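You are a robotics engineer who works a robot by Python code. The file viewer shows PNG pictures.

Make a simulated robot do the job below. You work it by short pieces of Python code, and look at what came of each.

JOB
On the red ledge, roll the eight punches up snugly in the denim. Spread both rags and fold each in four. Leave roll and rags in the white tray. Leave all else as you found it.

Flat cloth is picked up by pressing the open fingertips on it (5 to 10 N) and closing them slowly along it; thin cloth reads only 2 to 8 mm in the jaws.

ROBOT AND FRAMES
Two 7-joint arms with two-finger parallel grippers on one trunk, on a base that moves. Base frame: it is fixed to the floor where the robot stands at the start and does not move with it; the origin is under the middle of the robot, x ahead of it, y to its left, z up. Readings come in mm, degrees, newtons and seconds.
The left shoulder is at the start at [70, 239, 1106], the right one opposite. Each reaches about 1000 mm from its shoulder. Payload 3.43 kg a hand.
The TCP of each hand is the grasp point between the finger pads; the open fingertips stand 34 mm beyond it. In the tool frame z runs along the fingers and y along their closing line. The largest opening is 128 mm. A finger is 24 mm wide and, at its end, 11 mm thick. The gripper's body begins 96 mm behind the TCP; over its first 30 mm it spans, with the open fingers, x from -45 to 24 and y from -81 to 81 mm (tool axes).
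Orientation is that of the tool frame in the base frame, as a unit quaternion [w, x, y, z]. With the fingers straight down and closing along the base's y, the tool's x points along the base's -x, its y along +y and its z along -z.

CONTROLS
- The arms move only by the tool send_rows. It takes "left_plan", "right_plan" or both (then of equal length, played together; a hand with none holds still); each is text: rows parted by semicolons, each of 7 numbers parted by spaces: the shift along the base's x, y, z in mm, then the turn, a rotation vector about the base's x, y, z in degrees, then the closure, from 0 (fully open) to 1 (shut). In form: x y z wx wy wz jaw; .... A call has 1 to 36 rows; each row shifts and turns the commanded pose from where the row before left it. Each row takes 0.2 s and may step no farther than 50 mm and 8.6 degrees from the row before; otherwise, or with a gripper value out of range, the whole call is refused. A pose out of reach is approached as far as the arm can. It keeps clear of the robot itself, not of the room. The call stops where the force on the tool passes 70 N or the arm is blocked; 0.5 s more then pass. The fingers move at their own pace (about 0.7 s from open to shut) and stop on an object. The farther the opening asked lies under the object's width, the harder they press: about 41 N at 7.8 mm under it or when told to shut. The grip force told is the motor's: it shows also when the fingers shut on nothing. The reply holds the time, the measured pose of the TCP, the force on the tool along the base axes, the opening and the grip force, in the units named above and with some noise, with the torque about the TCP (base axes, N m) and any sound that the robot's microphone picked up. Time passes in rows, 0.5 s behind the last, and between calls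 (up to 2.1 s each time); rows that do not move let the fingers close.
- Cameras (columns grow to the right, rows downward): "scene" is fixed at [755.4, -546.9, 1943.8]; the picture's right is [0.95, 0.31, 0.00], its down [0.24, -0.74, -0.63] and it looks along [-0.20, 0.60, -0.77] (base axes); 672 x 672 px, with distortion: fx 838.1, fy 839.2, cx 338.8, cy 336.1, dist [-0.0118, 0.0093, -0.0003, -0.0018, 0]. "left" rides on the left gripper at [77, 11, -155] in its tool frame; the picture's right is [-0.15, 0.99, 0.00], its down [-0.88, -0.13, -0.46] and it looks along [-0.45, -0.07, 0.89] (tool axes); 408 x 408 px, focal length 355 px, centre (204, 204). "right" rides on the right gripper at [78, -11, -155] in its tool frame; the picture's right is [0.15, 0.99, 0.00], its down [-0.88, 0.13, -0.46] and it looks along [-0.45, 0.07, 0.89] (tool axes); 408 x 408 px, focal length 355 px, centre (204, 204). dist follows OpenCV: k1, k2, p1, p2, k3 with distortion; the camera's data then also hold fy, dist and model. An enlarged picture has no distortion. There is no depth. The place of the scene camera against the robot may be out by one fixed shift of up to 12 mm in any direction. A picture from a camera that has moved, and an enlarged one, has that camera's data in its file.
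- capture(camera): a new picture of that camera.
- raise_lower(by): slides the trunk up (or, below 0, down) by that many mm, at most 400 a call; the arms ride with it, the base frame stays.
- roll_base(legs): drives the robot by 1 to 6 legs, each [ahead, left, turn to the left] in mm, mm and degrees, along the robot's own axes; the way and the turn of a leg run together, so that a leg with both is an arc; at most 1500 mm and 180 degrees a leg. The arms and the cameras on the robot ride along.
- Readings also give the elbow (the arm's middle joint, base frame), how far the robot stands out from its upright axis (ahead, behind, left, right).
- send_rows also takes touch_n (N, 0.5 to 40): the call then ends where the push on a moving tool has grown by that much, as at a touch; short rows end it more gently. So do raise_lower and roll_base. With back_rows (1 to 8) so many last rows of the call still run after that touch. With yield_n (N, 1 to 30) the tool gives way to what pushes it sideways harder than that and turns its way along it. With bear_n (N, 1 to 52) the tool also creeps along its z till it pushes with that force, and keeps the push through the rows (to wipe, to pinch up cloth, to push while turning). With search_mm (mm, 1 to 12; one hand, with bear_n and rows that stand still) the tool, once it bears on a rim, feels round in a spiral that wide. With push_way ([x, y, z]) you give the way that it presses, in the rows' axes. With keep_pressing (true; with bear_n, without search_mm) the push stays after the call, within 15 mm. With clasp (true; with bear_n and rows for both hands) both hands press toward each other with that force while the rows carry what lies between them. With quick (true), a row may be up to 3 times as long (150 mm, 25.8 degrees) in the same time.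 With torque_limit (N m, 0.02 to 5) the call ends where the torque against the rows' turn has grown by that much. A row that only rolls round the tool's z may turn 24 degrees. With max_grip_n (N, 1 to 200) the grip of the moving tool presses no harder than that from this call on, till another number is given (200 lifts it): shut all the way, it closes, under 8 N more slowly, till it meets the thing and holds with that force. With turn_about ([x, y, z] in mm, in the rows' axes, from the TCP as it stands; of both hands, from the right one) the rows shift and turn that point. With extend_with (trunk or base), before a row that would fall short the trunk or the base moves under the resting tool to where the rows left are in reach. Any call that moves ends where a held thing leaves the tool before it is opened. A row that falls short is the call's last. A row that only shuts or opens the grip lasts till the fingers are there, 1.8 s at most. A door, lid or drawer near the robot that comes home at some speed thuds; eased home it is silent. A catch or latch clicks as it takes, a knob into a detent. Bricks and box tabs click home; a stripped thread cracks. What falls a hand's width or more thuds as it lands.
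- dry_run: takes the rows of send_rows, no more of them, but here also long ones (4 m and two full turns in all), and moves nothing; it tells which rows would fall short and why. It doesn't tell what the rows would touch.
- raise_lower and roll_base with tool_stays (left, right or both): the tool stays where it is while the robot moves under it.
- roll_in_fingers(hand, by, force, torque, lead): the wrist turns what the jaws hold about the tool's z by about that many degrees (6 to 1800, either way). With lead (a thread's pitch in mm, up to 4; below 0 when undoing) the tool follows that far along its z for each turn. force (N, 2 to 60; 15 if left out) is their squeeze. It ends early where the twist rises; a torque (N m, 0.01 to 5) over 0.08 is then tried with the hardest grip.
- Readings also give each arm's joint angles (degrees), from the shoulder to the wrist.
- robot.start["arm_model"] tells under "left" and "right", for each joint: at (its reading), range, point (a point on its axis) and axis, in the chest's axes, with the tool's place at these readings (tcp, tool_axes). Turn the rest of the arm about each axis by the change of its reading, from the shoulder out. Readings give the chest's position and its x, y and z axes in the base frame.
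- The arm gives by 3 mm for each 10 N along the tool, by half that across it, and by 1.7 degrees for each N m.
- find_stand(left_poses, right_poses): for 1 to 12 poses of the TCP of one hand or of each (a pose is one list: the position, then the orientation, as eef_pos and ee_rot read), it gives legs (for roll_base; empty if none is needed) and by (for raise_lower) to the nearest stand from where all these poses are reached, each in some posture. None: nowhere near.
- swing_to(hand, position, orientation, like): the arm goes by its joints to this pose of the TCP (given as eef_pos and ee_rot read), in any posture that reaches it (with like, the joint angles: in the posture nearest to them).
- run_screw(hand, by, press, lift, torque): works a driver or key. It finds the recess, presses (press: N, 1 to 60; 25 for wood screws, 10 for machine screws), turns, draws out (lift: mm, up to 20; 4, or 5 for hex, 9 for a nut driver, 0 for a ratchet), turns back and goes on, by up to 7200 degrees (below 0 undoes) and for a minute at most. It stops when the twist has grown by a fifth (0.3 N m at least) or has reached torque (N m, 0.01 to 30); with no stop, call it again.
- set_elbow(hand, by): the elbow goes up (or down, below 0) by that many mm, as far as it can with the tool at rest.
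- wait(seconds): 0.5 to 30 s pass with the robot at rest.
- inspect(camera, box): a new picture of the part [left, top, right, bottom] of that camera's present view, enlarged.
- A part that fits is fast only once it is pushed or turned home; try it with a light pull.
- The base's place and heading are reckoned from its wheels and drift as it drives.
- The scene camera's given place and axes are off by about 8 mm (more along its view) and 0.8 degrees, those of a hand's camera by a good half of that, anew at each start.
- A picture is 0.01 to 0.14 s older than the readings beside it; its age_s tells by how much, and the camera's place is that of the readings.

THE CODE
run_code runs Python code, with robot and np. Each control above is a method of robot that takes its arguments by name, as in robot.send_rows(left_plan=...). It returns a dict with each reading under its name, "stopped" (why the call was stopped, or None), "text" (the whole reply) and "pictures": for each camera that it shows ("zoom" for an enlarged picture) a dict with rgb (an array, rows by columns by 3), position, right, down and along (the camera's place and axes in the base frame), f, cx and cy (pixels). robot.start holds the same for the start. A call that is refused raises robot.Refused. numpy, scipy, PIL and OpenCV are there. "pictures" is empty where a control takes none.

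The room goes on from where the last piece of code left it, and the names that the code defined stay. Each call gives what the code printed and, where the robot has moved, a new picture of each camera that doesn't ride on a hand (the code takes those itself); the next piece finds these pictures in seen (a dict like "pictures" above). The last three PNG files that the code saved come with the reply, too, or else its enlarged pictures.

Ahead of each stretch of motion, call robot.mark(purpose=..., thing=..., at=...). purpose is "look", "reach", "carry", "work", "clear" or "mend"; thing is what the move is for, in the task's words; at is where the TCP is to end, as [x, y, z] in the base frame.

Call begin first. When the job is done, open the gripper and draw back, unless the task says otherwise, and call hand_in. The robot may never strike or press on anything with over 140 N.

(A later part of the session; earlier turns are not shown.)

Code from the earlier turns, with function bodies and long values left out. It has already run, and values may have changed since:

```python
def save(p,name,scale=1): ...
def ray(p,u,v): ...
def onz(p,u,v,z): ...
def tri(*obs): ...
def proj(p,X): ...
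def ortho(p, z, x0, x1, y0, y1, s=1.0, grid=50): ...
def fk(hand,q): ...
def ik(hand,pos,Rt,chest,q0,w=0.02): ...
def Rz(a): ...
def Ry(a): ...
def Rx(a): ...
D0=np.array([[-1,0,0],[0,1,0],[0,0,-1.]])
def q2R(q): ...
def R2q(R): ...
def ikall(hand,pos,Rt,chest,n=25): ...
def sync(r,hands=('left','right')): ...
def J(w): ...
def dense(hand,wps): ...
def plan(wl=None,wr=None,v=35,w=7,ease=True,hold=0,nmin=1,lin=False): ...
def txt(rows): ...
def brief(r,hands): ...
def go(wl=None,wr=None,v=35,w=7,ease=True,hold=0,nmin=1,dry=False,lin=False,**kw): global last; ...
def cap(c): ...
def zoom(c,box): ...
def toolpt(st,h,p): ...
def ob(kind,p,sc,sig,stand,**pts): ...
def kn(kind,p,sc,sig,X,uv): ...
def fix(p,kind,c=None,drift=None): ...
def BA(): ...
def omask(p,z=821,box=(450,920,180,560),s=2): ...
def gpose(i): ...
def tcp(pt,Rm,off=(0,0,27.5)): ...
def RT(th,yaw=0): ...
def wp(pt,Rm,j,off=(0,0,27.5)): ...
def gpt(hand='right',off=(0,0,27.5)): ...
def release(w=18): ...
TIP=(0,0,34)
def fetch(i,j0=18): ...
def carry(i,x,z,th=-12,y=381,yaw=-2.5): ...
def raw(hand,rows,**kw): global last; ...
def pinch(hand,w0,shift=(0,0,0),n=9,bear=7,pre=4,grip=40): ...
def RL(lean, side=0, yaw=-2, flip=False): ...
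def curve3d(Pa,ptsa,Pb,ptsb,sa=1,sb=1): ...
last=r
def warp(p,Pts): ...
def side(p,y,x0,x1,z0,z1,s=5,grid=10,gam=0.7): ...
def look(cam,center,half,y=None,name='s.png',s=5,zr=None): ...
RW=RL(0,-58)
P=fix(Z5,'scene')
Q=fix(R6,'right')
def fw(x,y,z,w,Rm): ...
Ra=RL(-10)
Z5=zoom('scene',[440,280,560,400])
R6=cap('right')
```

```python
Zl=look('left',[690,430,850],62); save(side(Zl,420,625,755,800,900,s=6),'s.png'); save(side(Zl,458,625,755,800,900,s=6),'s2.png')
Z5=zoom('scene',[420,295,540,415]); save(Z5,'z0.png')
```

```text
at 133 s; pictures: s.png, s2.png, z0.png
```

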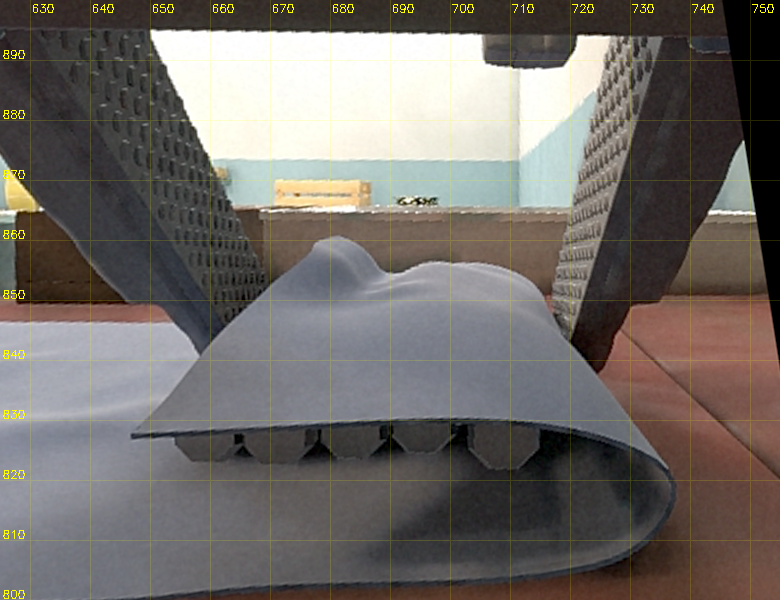

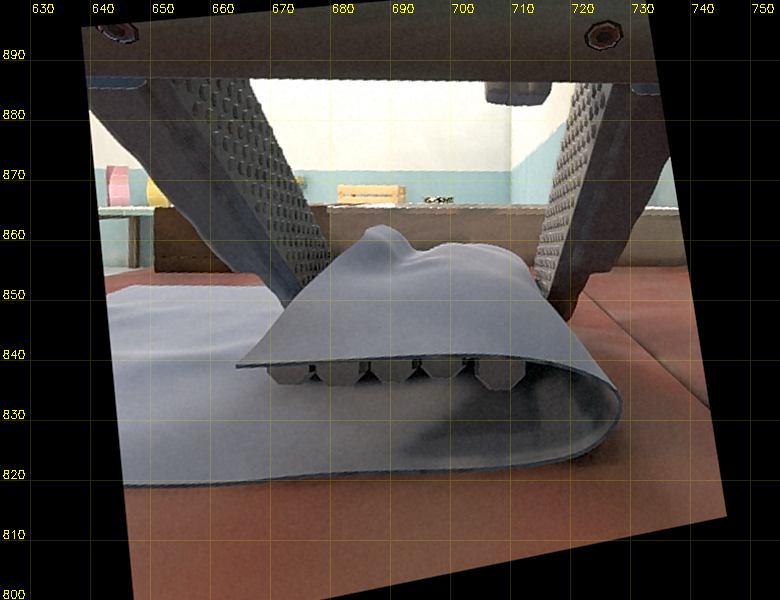

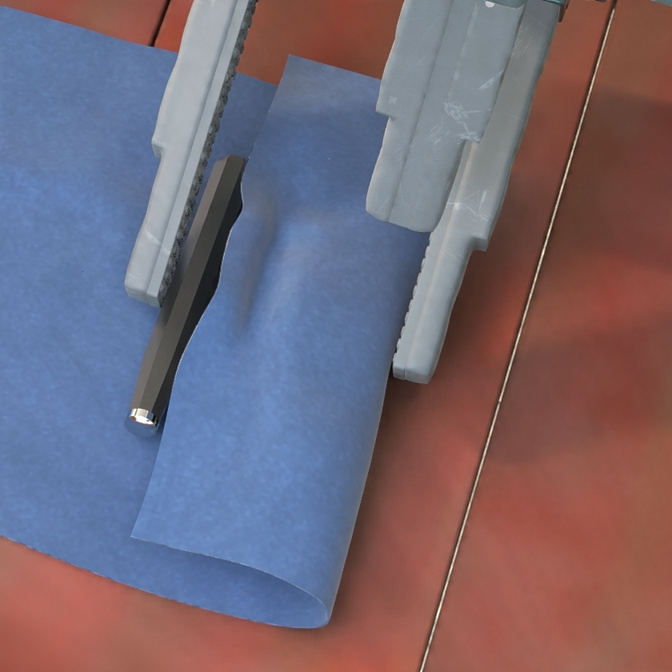

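```python
P=fix(Z5,'scene');Q=fix(R6,'right')
Zr=fix(zoom('right',[80,20,260,260]),'right'); save(Zr,'r.png',2.5)
print('corner -y',tri((P,132,536),(Q,268/2,497/2)))
print('corner +y',tri((P,289,55),(Zl,*proj(Zl,[664.3,458,839]))))
print('crest', [onz(Zl,*proj(Zl,[688,458,862]),z) for z in (850,853,856,859)])
for uv in [(245,160),(241,205),(228,235),(218,285),(195,325),(175,375),(165,430)]:
    print(uv,[onz(P,*uv,z) for z in (845,855)])
```

```text
corner -y (array([664.1, 266.9, 834.6]), [0.1, 0.1])
corner +y (array([665.4, 460.4, 839.7]), [0.0, 0.0])
crest [array([645. , 245.9, 850. ]), array([655.8, 298.9, 853. ]), array([666.5, 352. , 856. ]), array([677.3, 405. , 859. ])]
(245, 160) [array([662.8, 408.9, 845. ]), array([663.7, 400.2, 855. ])]
(241, 205) [array([665.8, 390.9, 845. ]), array([666.7, 382.4, 855. ])]
(228, 235) [array([664.9, 378. , 845. ]), array([665.7, 369.6, 855. ])]
(218, 285) [array([666.6, 358. , 845. ]), array([667.4, 349.8, 855. ])]
(195, 325) [array([663.7, 340.8, 845. ]), array([664.5, 332.8, 855. ])]
(175, 375) [array([662.6, 320.5, 845. ]), array([663.4, 312.6, 855. ])]
(165, 430) [array([664.7, 299.6, 845. ]), array([665.5, 291.9, 855. ])]
at 133 s; pictures: r.png
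```

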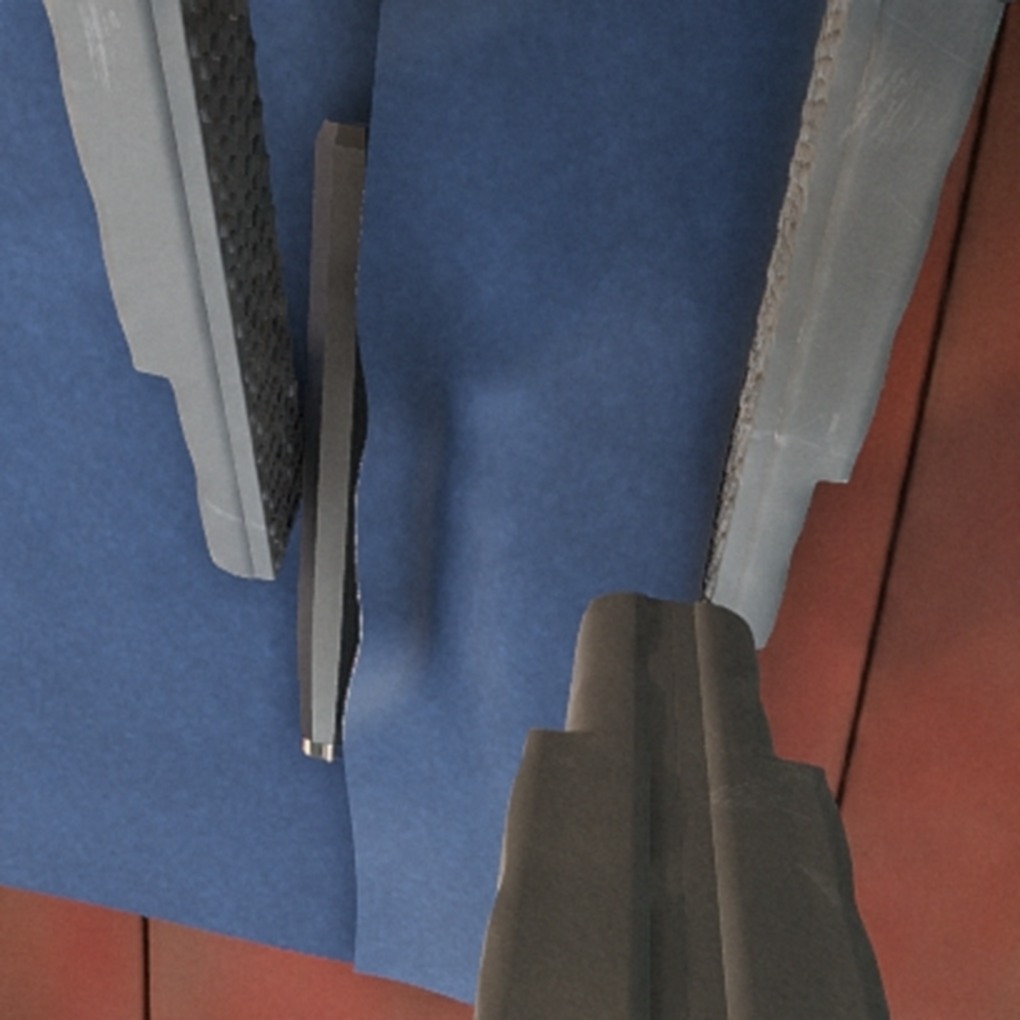

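```python
def nw(x,y,z,w,Rm): return wp([x,y,z],Rm,J(w),(0,-w/2,34))   # near pad's tip
Rb=RL(58)
WL=[wp([686.5,354,833.3],RW,J(77),TIP),wp([687,376,833.3],RW,J(77),TIP),wp([687,376,833.3],RW,J(77),TIP),wp([687,376,833.3],RW,J(77),TIP)]
WR=[nw(700,361,893,8,RL(10)),nw(660,357,875,18,RL(45)),nw(652,356,853,18,Rb),nw(660,356,847.8,18,Rb)]
go(wl=WL,wr=WR,dry=True)
robot.mark(purpose='reach',thing="denim's edge",at=tcp([673,356,847.5],Rb,TIP).tolist())
go(wl=WL,wr=WR,v=[20,20,14,7],w=7)
Zl=look('left',[670,380,855],50); save(side(Zl,362,620,740,810,900,s=6),'s.png')
Z5=zoom('scene',[410,295,530,415]); save(Z5,'z0.png')
R6=cap('right'); save(R6,'r.png',2)
```

```text
11 rows: every row is in reach
t=135.4 stopped=None
 left pos [687.5 404.5 851. ] err [-0.5 -0.3 -0.3] [-0.2  0.1 -0.2] F [1.7, 0.0, -1.9] T [-0.32, 0.12, -0.23] w 77.2 g 0.1 q [ 76  45 -88  95 131 -46 -67] el [453.0, 839.0, 1028.0]
 right pos [636.1 356.3 873.4] err [ 0.1 -0.5 -0. ] [0.3 0.  0.2] F [-1.1, -0.5, 1.1] T [0.07, 0.12, 0.12] w 17.0 g 0.1 q [ 113   -8 -130  125 -136   87   58] el [537.0, 159.0, 1252.0]
 left joints allow a turn about the tool's z of: [110.0, -260.0] | right joints allow a turn about the tool's z of: [160.0, -50.0]
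at 135 s; pictures: scene, s.png, z0.png, r.png
```

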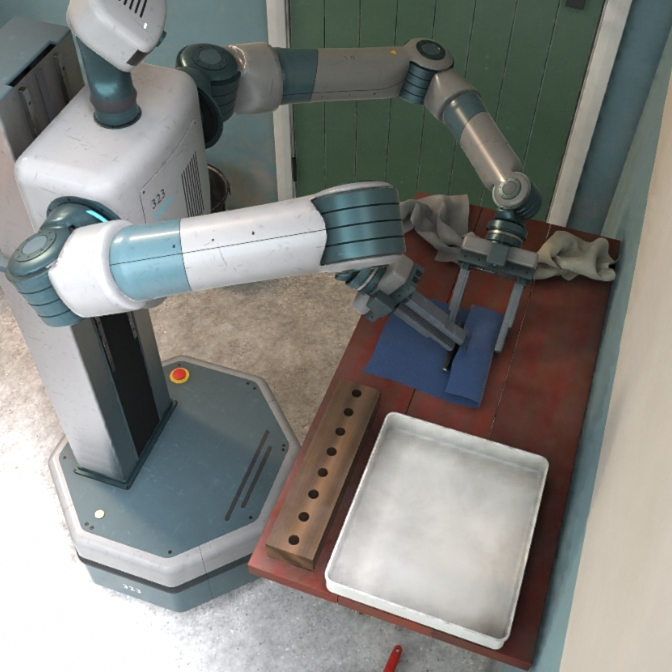

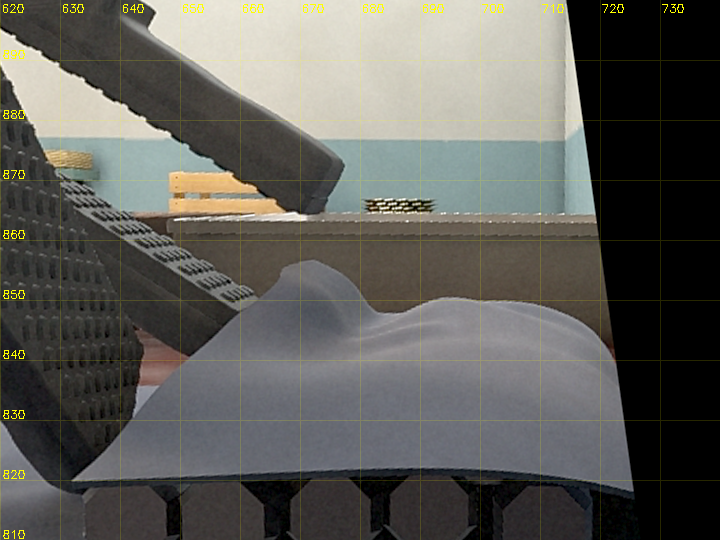

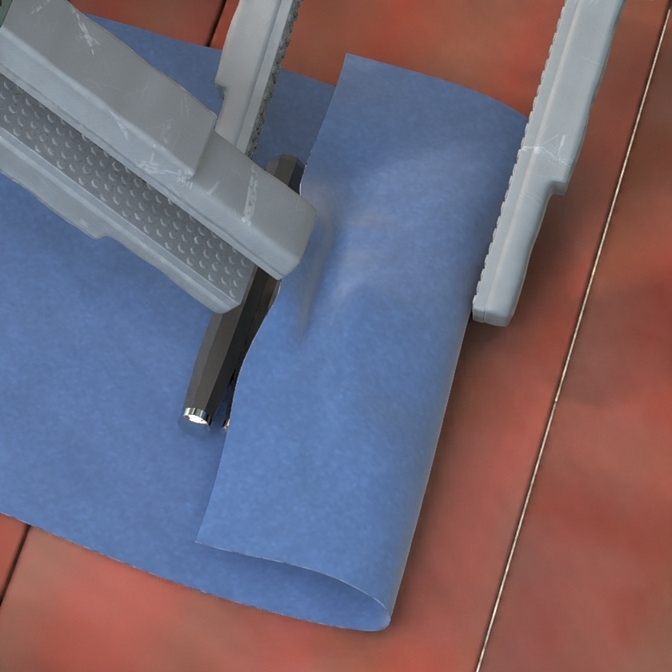

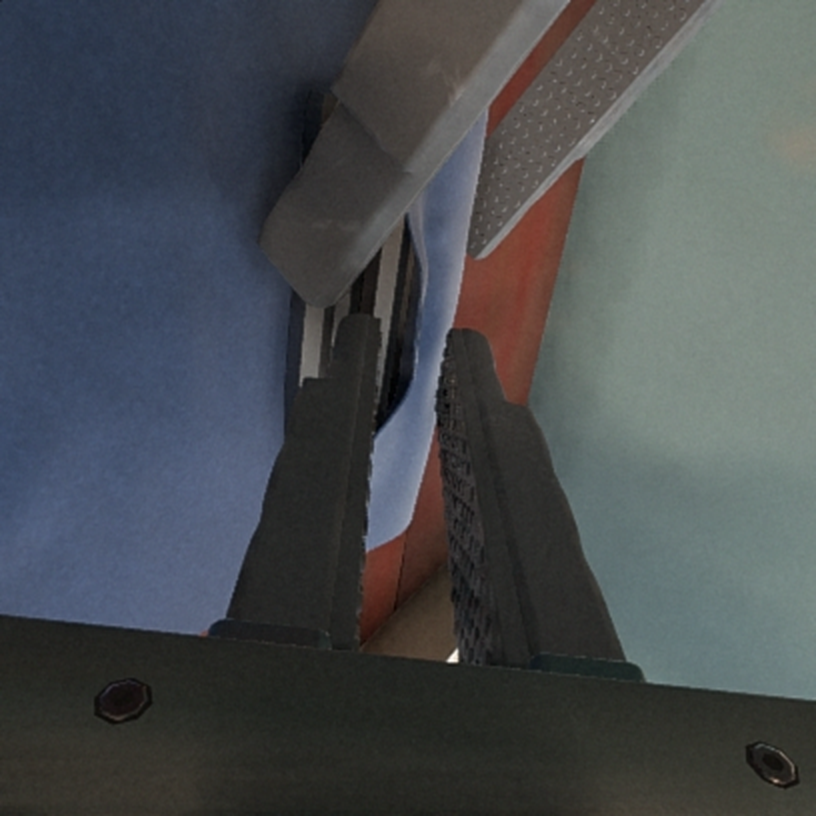

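```python
go(wr=[nw(674,356,848,16,Rb),nw(674.5,356,848.5,0,Rb)],v=[6,3],hold=2)
Zl=look('left',[670,380,855],50); save(side(Zl,362,620,740,810,900,s=6),'s.png')
Z5=zoom('scene',[410,295,530,415]); save(Z5,'z0.png')
R6=cap('right'); save(R6,'r.png',2)
```

```text
t=137.9 stopped=None
 right pos [645.7 356.4 866.8] err [ 0.  -0.6  0.3] [0.2 0.2 0.3] F [-1.2, -0.2, 1.8] T [0.07, 0.15, 0.11] w 1.7 g 41.3 q [ 112   -7 -131  123 -137   86   57] el [540.0, 156.0, 1245.0]
 right joints allow a turn about the tool's z of: [160.0, -60.0]
at 138 s; pictures: scene, s.png, z0.png, r.png
```

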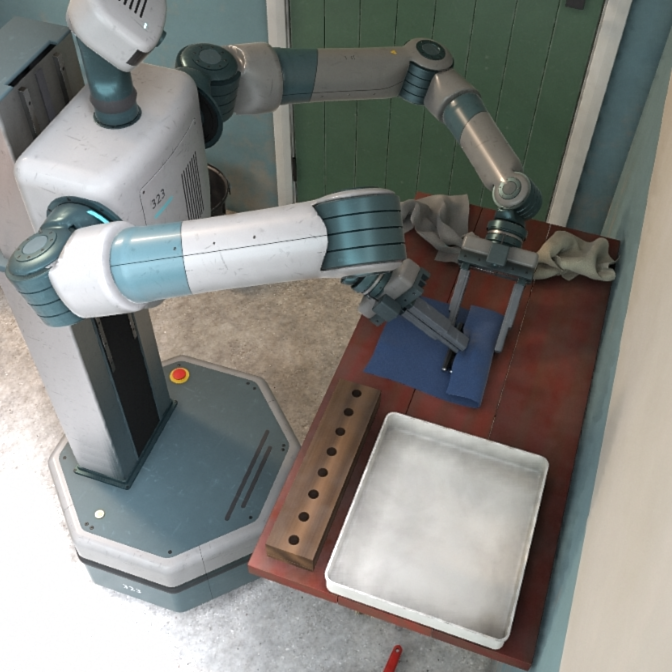

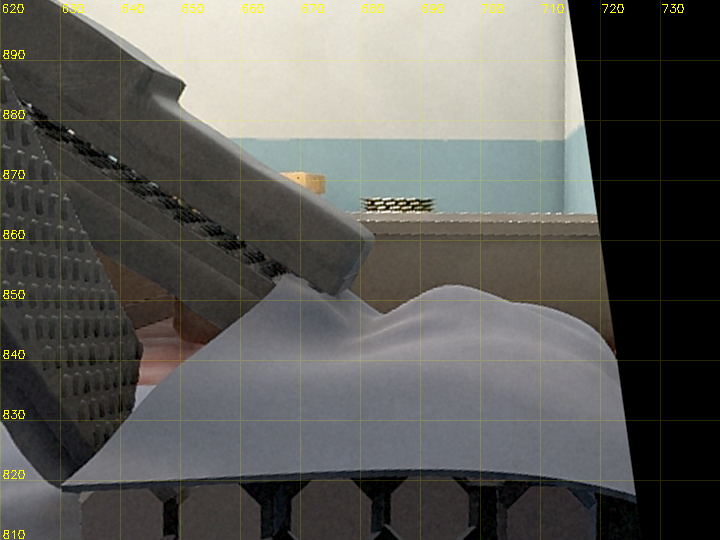

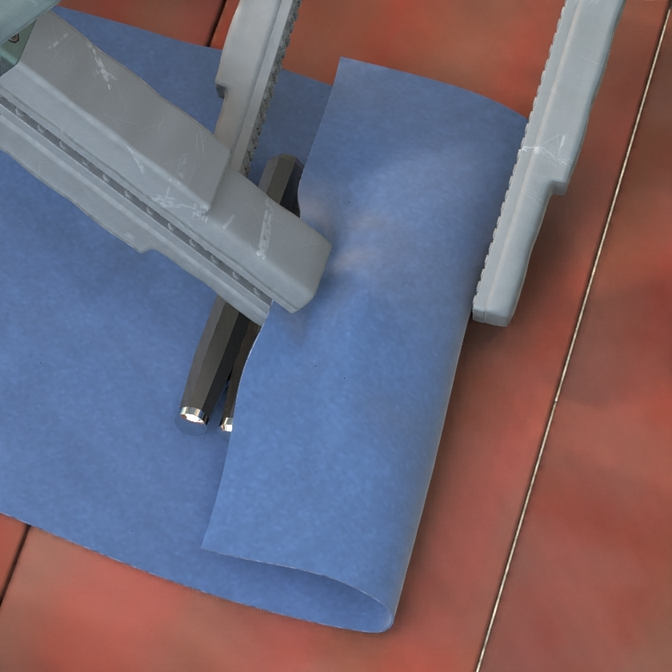

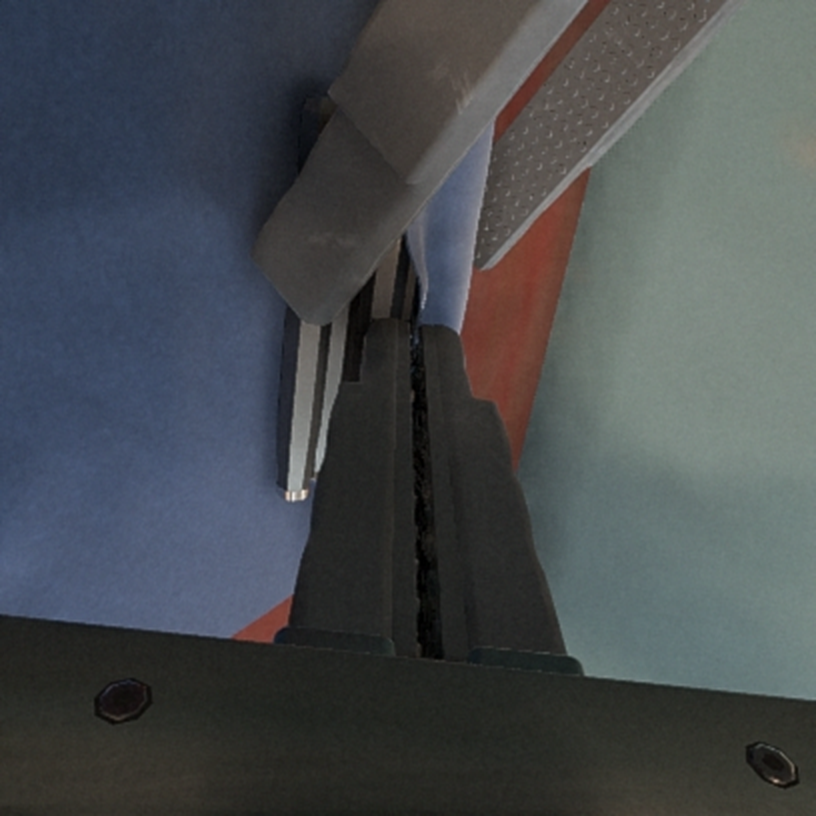

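```python
robot.mark(purpose='work',thing='gather the punches with the denim flap',at=tcp([694,357,913],RL(25),TIP).tolist())
WR=[wp([680,356,868],RL(50),1,TIP),wp([692,357,890],RL(36),1,TIP),wp([696,357,899],RL(30),1,TIP),wp([694,357,913],RL(25),1,TIP)]
WL=[wp([687,376,833.3],RW,J(77),TIP),wp([687,356,833.0],RW,J(76),TIP),wp([690,354,832.6],RW,J(73),TIP),wp([690,354,832.6],RW,J(73),TIP)]
go(wl=WL,wr=WR,v=[12,12,6,3],w=6)
Zl=look('left',[690,420,850],55); save(side(Zl,420,630,750,805,900,s=6),'s.png')
Z5=zoom('scene',[420,290,540,410]); save(Z5,'z0.png')
```

```text
t=141.3 stopped=None
 left pos [690.4 382.2 850.7] err [-0.6 -0.6  0.1] [-0.3  0.3 -0.3] F [-0.5, 1.2, -1.9] T [-0.42, 0.2, -0.3] w 73.4 g 1.1 q [ 77  43 -90  95 131 -44 -66] el [466.0, 825.0, 1030.0]
 right pos [680.1 357.3 942.6] err [ 0.5 -0.2 -1.2] [0.1 0.  0.1] F [0.5, 0.3, -1.9] T [-0.05, -0.01, -0.02] w 1.7 g 40.9 q [ 120    6 -119  105  -92   62   10] el [518.0, 62.0, 1310.0]
 left joints allow a turn about the tool's z of: [120.0, -260.0] | right joints allow a turn about the tool's z of: [160.0, -180.0]
at 141 s; pictures: scene, s.png, z0.png
```

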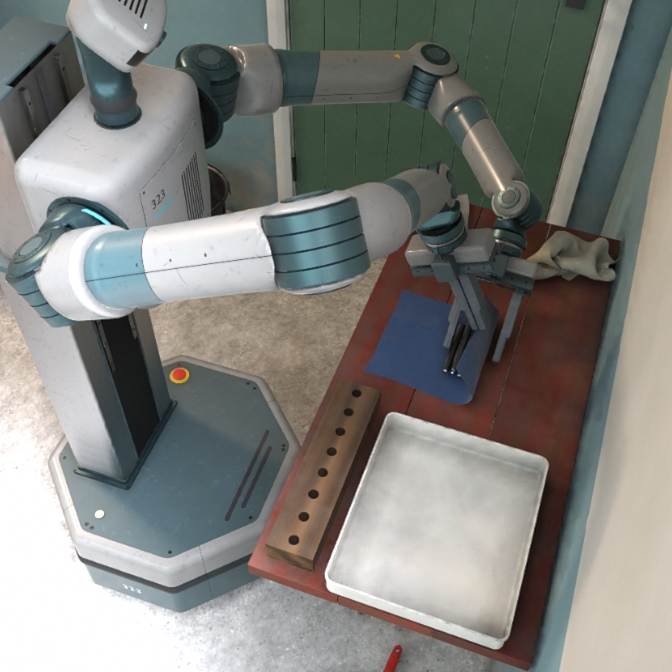

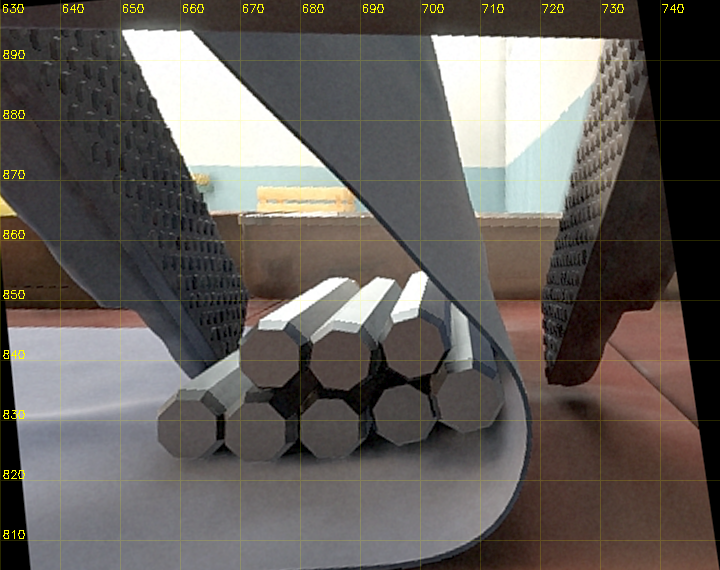

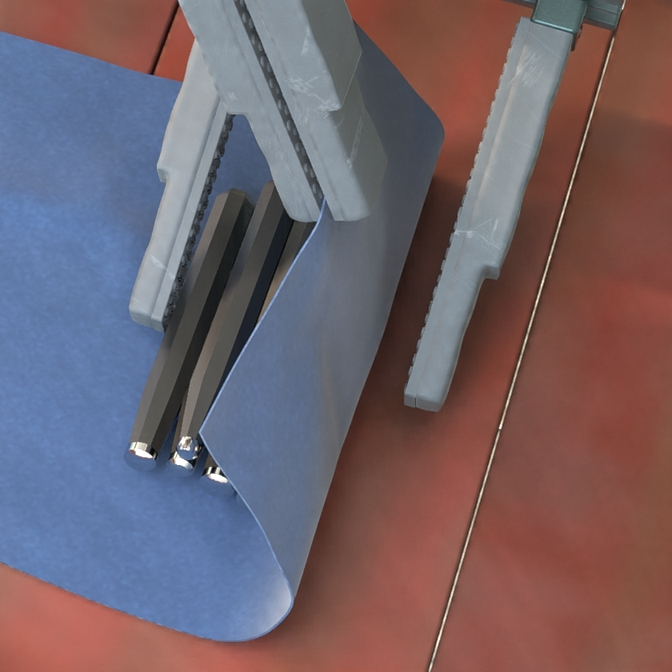

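```python
WR=[wp([694,357,914],RL(25),1,TIP),wp([689,357,928],RL(25),1,TIP)]
WL=[wp([690,354,830.8],RW,J(73),TIP),wp([690,354,830.8],RW,J(73),TIP)]
go(wl=WL,wr=WR,v=[1,3],w=6)
Zl=look('left',[690,420,850],55); save(side(Zl,420,630,750,805,900,s=6),'s.png')
Z5=zoom('scene',[420,290,540,410]); save(Z5,'z0.png')
```

```text
t=143.5 stopped=None
 left pos [690.  382.7 849.9] err [-1.  -0.1  1.1] [-0.3  0.3 -0.2] F [-0.1, 0.4, -0.3] T [-0.46, 0.22, -0.27] w 73.4 g 0.6 q [ 77  43 -90  95 131 -44 -66] el [465.0, 826.0, 1029.0]
 right pos [675.1 357.2 958.2] err [ 0.5 -0.3 -0.6] [0.1 0.  0.1] F [0.3, -0.4, -3.0] T [0.08, -0.01, 0.03] w 1.7 g 41.0 q [ 122    6 -117  106  -91   63   10] el [513.0, 58.0, 1319.0]
 left joints allow a turn about the tool's z of: [120.0, -260.0] | right joints allow a turn about the tool's z of: [160.0, -180.0]
at 144 s; pictures: scene, s.png, z0.png
```

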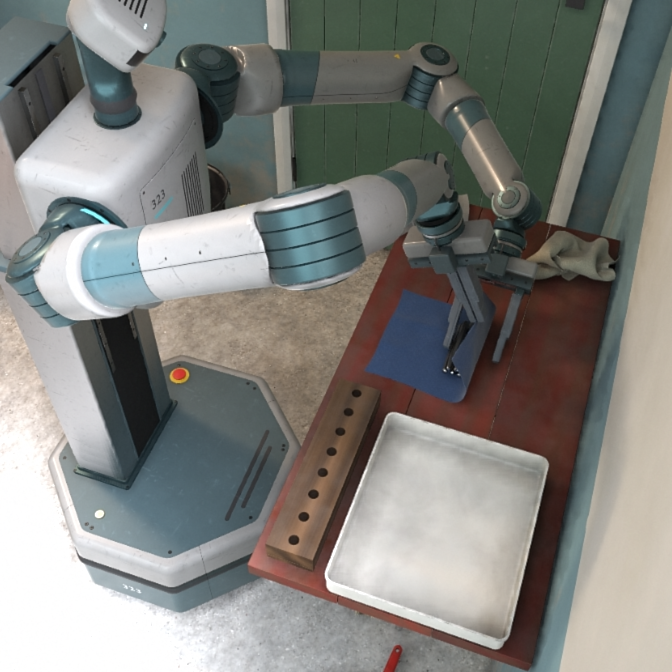

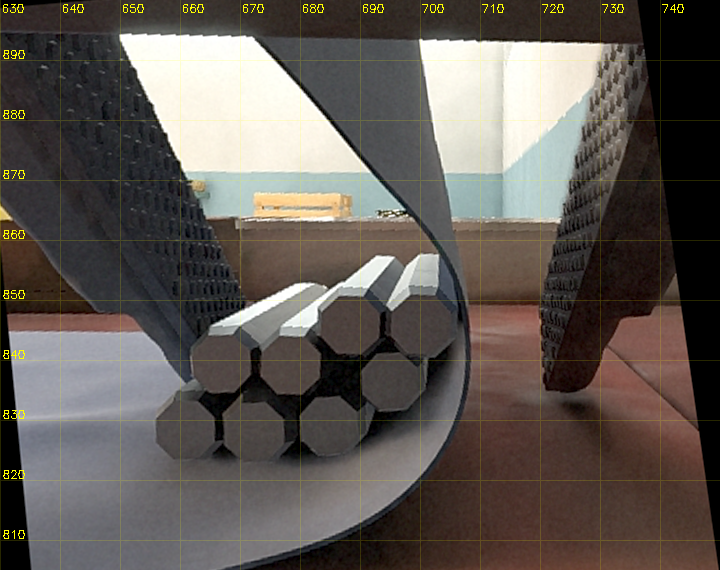

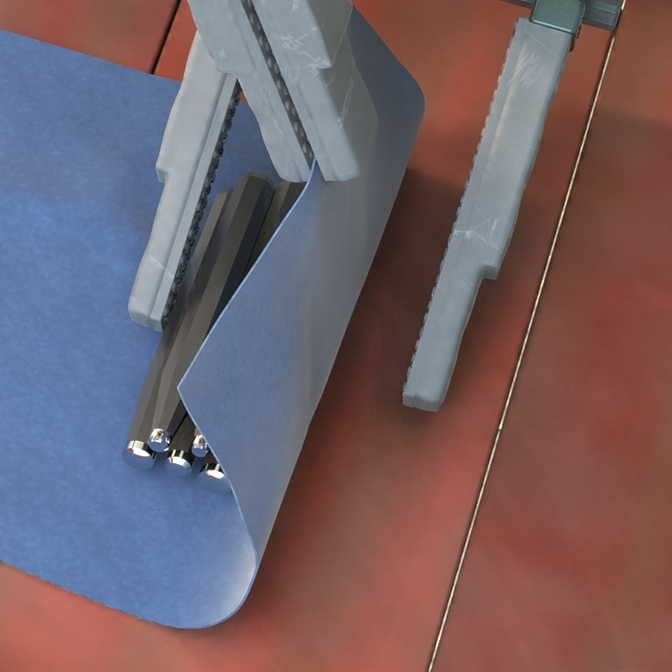

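```python
WR=[wp([690,357,924],RL(26),1,TIP),wp([688,357,908],RL(30),1,TIP)]
WL=[wp([682.5,354,832.6],RW,J(52),TIP),wp([684.5,354,832.6],RW,J(49),TIP)]
go(wl=WL,wr=WR,v=[2.5,6],w=6)
Zl=look('left',[690,420,850],55); save(side(Zl,420,630,750,805,900,s=6),'s.png')
Z5=zoom('scene',[420,290,540,410]); save(Z5,'z0.png')
```

```text
t=146.1 stopped=None
 left pos [684.4 382.8 850.8] err [-1.1 -0.   0.2] [-0.1  0.2 -0.1] F [1.4, 0.7, -2.1] T [-0.3, 0.29, -0.36] w 50.0 g 2.4 q [ 77  44 -90  96 130 -44 -65] el [463.0, 829.0, 1031.0]
 right pos [671.1 357.  937.3] err [ 0.1 -0.6 -0.1] [0.3 0.2 0.1] F [0.0, -0.3, 1.5] T [0.07, 0.14, 0.05] w 1.7 g 41.3 q [ 121    5 -120  110 -100   62   19] el [516.0, 67.0, 1314.0]
 left joints allow a turn about the tool's z of: [120.0, -260.0] | right joints allow a turn about the tool's z of: [160.0, -190.0]
at 146 s; pictures: scene, s.png, z0.png
```

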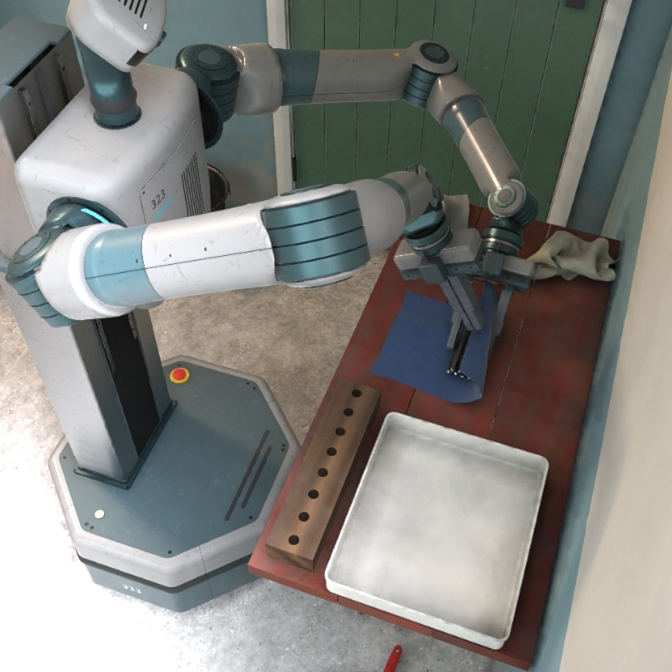

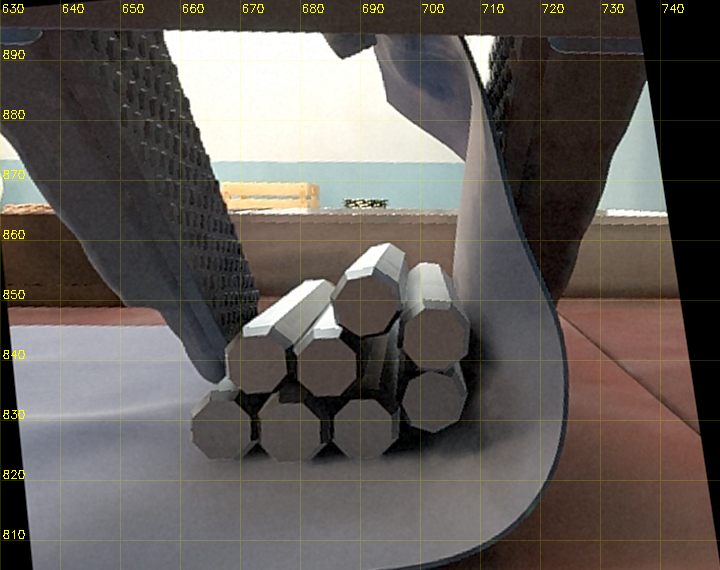

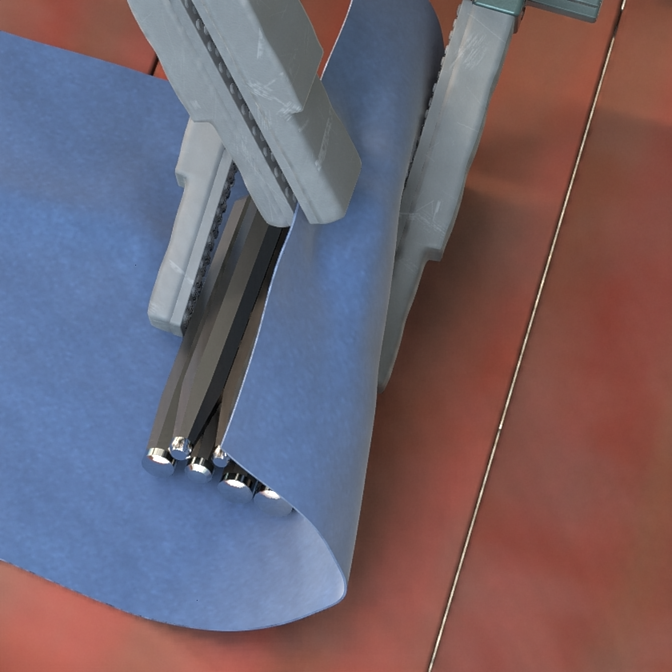

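```python
def lfar(x,y,z,w,Rm): return wp([x,y,z],Rm,J(w),(0,w/2,34))
robot.mark(purpose='work',thing='wrap the denim flap over the punches',at=tcp([655,358,832],Rb,TIP).tolist())
WR=[wp([678,357,899],RL(36),1,TIP),wp([656,357.5,878],RL(48),1,TIP),wp([645,358,852],RL(56),1,TIP),wp([647,358,837],Rb,1,TIP),wp([654,358,832],Rb,1,TIP)]
WL=[lfar(710,354,833.5,70,RW),lfar(710,358,833.5,120,RW),lfar(710,361,833.5,127,RW),lfar(710,361,833.5,127,RW),lfar(710,361,833.5,127,RW)]
go(wl=WL,wr=WR,v=[14,16,16,10,6],w=7)
Zl=look('left',[675,420,845],60); save(side(Zl,420,620,740,800,890,s=6),'s.png')
Z5=zoom('scene',[410,295,530,415]); save(Z5,'z0.png')
```

```text
t=148.9 stopped=None
 left pos [646.8 391.7 852.7] err [-0.7 -0.3  1.2] [ 0.2 -0.2  0.3] F [4.8, -0.1, -1.7] T [-0.25, 0.06, -0.24] w 125.1 g 1.5 q [ 78  48 -92 104 128 -39 -62] el [444.0, 851.0, 1039.0]
 right pos [621.3 359.7 858.9] err [-3.9  0.7  8.9] [ 0.7 -1.4  0.5] F [-10.1, -1.6, 26.4] T [0.26, -0.27, 0.11] w 1.7 g 40.9 q [ 110   -9 -131  125 -139   91   61] el [541.0, 171.0, 1230.0]
 left joints allow a turn about the tool's z of: [120.0, -260.0] | right joints allow a turn about the tool's z of: [150.0, -50.0]
at 149 s; pictures: scene, s.png, z0.png
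```

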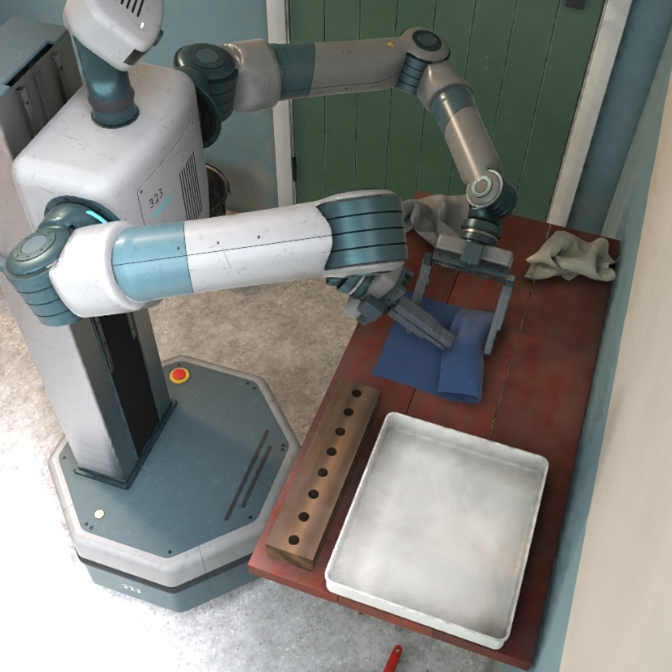

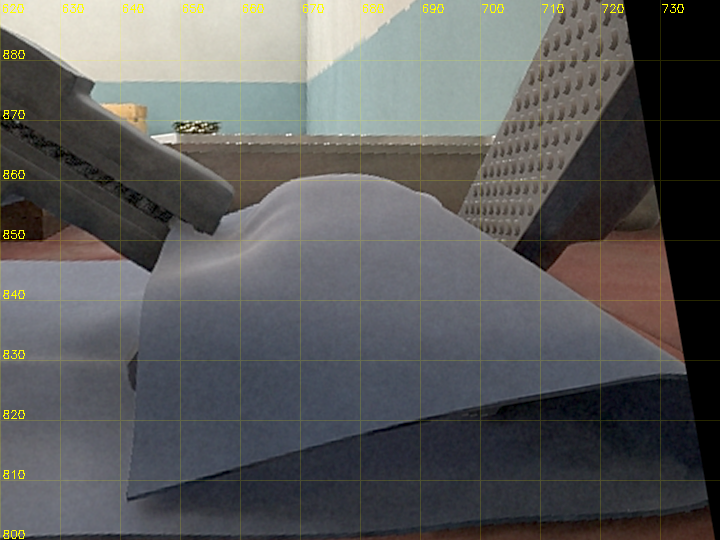

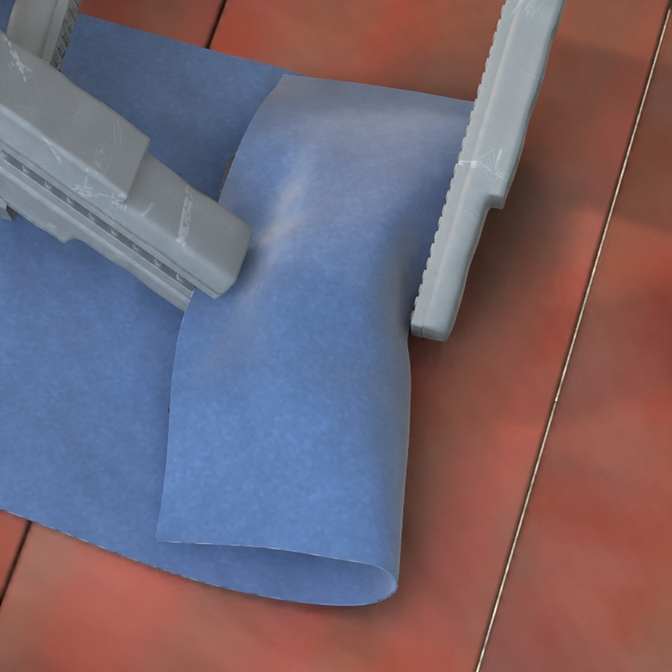

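```python
robot.mark(purpose='mend',thing='front punch under the denim flap',at=tcp([650,358,832],Rb,TIP).tolist())
go(wr=[wp([646,358,841.5],Rb,1,TIP),wp([636,358,840],Rb,1,TIP),wp([634,358,832.5],Rb,1,TIP)],v=7)
Zl=look('left',[675,420,845],70); save(side(Zl,420,610,750,800,890,s=5),'s.png')
Z5=zoom('scene',[410,295,530,415]); save(Z5,'z0.png')
R6=cap('right'); save(R6,'r.png',2)
```

```text
t=150.7 stopped=None
 right pos [606.5 359.1 854.5] err [1.3 0.1 4. ] [ 0.5 -0.1  0.2] F [3.1, -1.5, 13.4] T [0.23, 0.46, 0.11] w 1.7 g 41.5 q [ 109  -10 -130  127 -137   93   62] el [541.0, 176.0, 1226.0]
 right joints allow a turn about the tool's z of: [140.0, -50.0]
at 151 s; pictures: scene, s.png, z0.png, r.png
```

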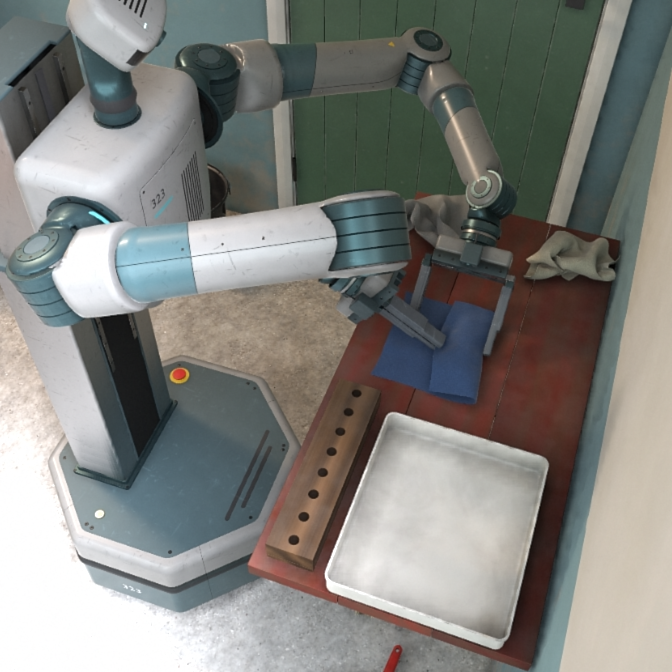

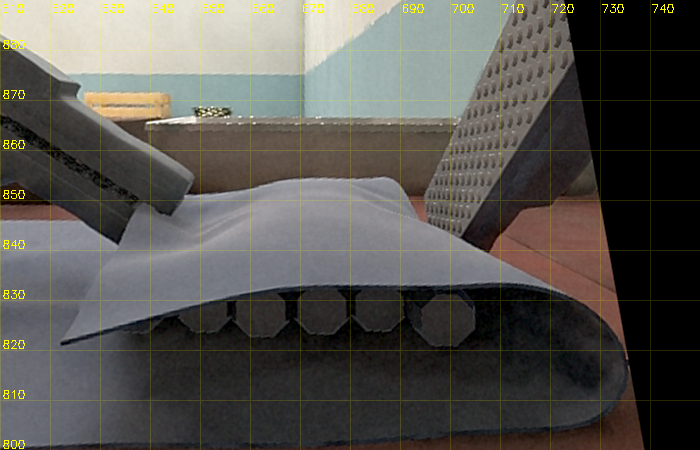

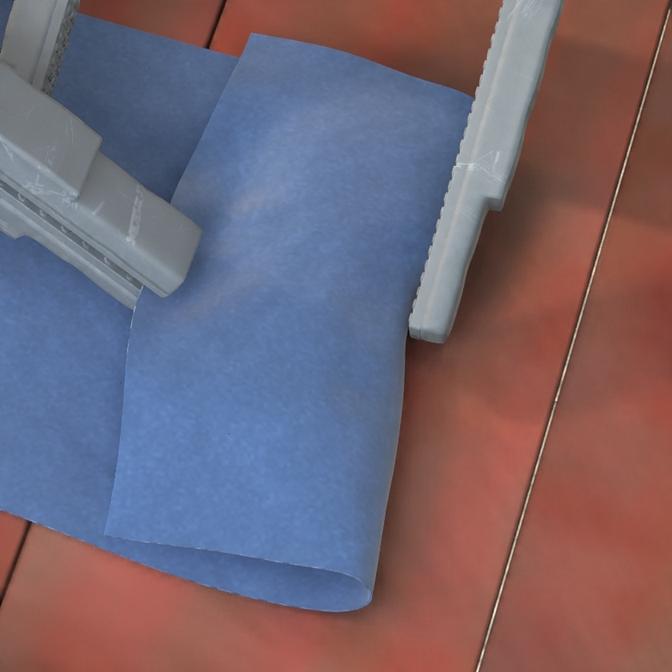

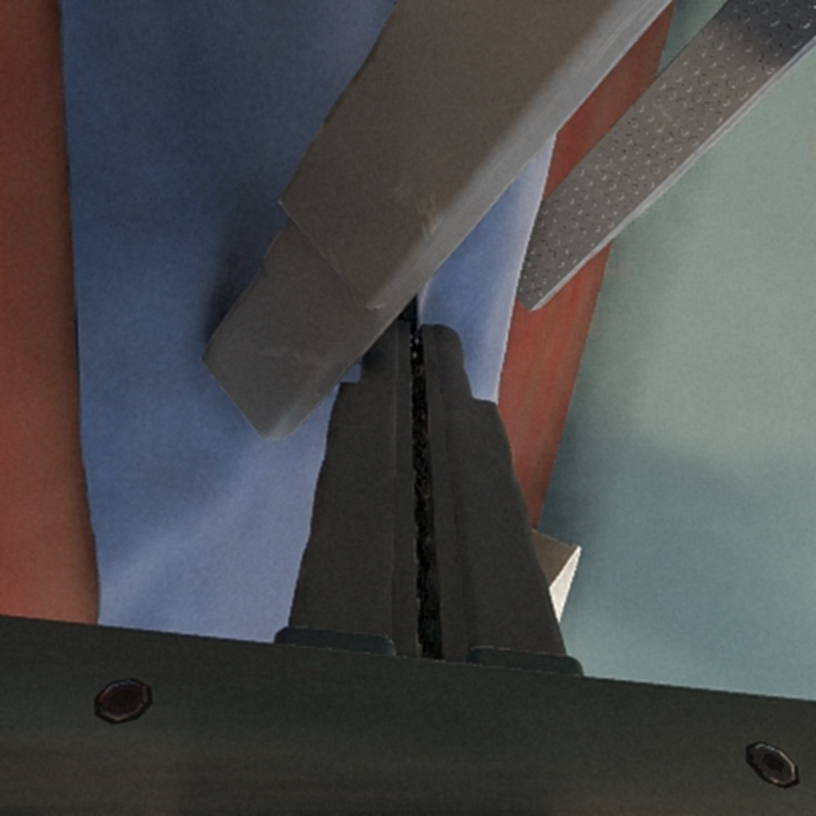

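```python
RPIN=Rz(-2)@Ry(-4)@Rx(-58)@Rz(-90)@D0
def lnear(x,y,z,w,Rm): return wp([x,y,z],Rm,J(w),(0,-w/2,34))
robot.mark(purpose='work',thing='cinch the denim round the punches',at=tcp([625,358,832],Rb,TIP).tolist())
WR=[wp([632,358,838],Rb,1,TIP),wp([624,358,837],Rb,1,TIP),wp([624,358,832],Rb,1,TIP)]
WL=[lnear(584,378,836,128,RPIN),lnear(586,384,836,128,RPIN),lnear(588,384,835,128,RPIN)]
go(wl=WL,wr=WR,v=6)
Zl=look('left',[665,420,845],75); save(side(Zl,420,590,740,800,890,s=5),'s.png')
Z5=zoom('scene',[395,295,525,425]); save(Z5,'z0.png')
R6=cap('right'); save(R6,'r.png',2)
```

```text
t=152.5 stopped=None
 left pos [651.6 410.8 858.1] err [0.  0.2 0.7] [-0.2  0.1 -0. ] F [1.4, 0.0, -1.8] T [-0.29, 0.09, -0.22] w 127.8 g 0.1 q [ 77  50 -90 105 127 -40 -65] el [430.0, 865.0, 1038.0]
 right pos [595.3 358.6 850.4] err [ 0.1 -0.4  0.4] [ 0.1 -0.1  0.2] F [-0.3, -0.3, 1.7] T [0.04, 0.09, 0.08] w 1.7 g 41.2 q [ 109  -11 -130  128 -136   94   63] el [539.0, 185.0, 1223.0]
 left joints allow a turn about the tool's z of: [120.0, -260.0] | right joints allow a turn about the tool's z of: [140.0, -40.0]
at 152 s; pictures: scene, s.png, z0.png, r.png
```

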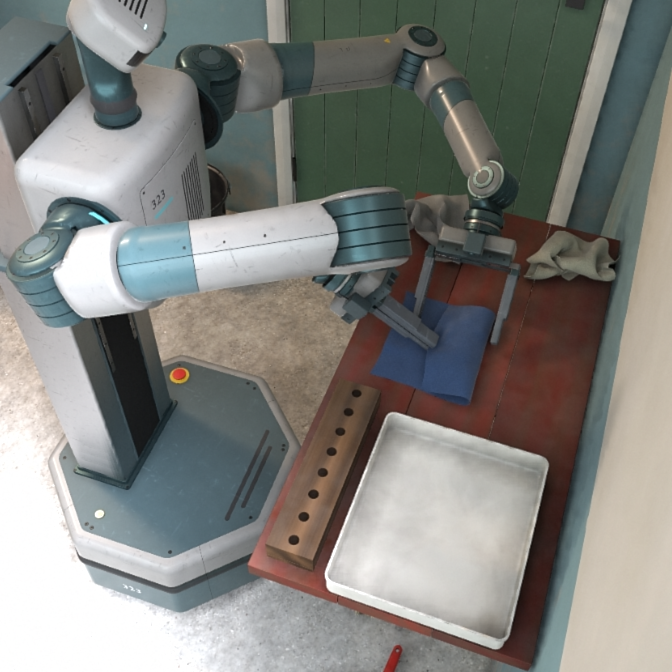

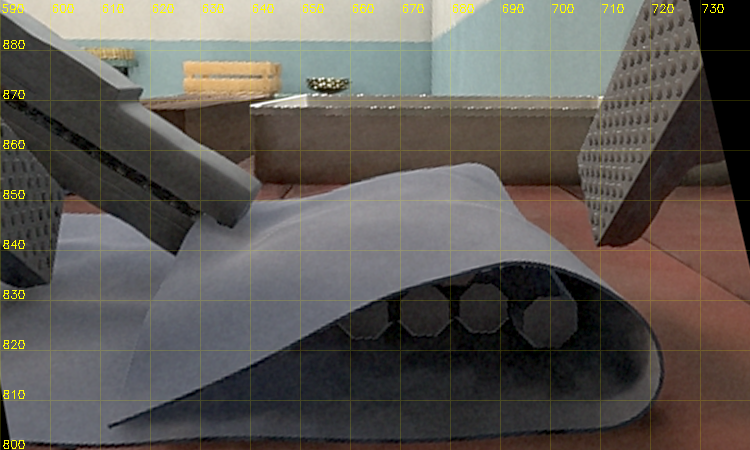

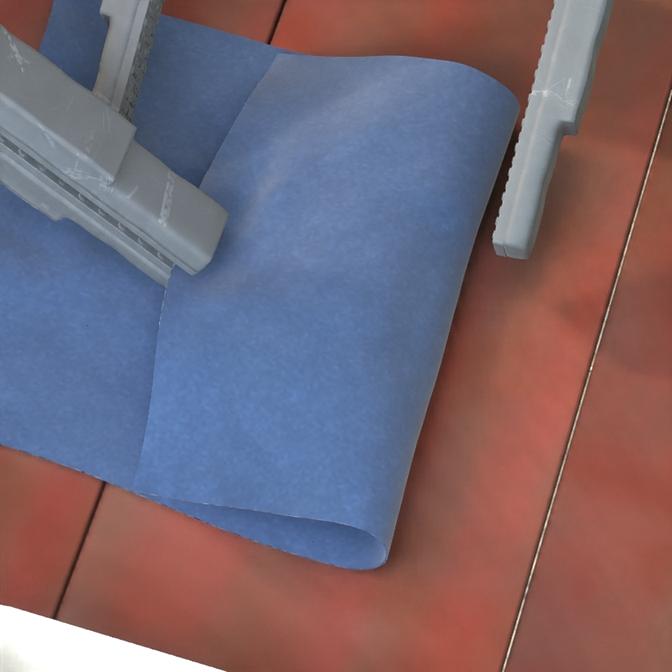

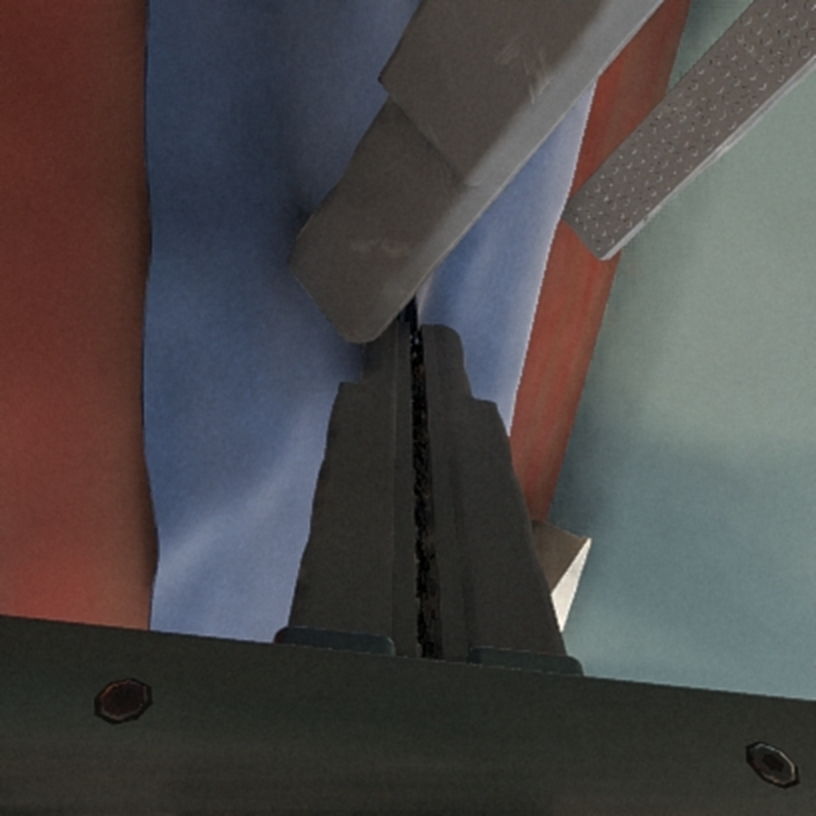

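```python
raw('left',[[0,0,0,0,0,0,0]]*6,bear_n=16,push_way=[0,0,-1],keep_pressing=True)
go(wr=[wp([650,357,831.5],Rb,1,TIP)],v=3,ease=False,touch_n=14)
brief(last,['left'])
Zl=look('left',[665,420,845],75); save(side(Zl,420,590,740,800,890,s=5),'s.png')
Z5=zoom('scene',[395,295,525,425]); save(Z5,'z0.png')
```

```text
t=153.8 stopped=None
 left pos [651.9 410.8 851.9] err [0. 0. 0.] [0. 0. 0.] F [2.9, 1.1, 15.6] T [-0.64, 1.26, -0.28] w 127.8 g 0.0 q [ 75  50 -89 103 129 -41 -66] el [431.0, 863.0, 1029.0]
 left joints allow a turn about the tool's z of: [110.0, -260.0]
t=156.1 stopped=None
 right pos [616.9 357.8 851.2] err [-4.3 -0.2  1.7] [0.  0.  0.4] F [-10.7, -0.8, 6.3] T [0.06, 0.13, 0.19] w 1.7 g 40.9 q [ 110   -9 -131  126 -138   91   60] el [542.0, 171.0, 1226.0]
 right joints allow a turn about the tool's z of: [150.0, -50.0]
t=156.1 stopped=None
 left pos [651.9 411.  852.1] err [0.  0.2 0.2] [ 0.2 -0.   0.3] F [4.5, 1.8, 15.7] T [-0.63, 1.3, -0.16] w 127.8 g 0.3 q [ 75  50 -89 103 129 -40 -66] el [431.0, 863.0, 1029.0]
 right joints allow a turn about the tool's z of: [150.0, -50.0]
at 156 s; pictures: scene, s.png, z0.png
```

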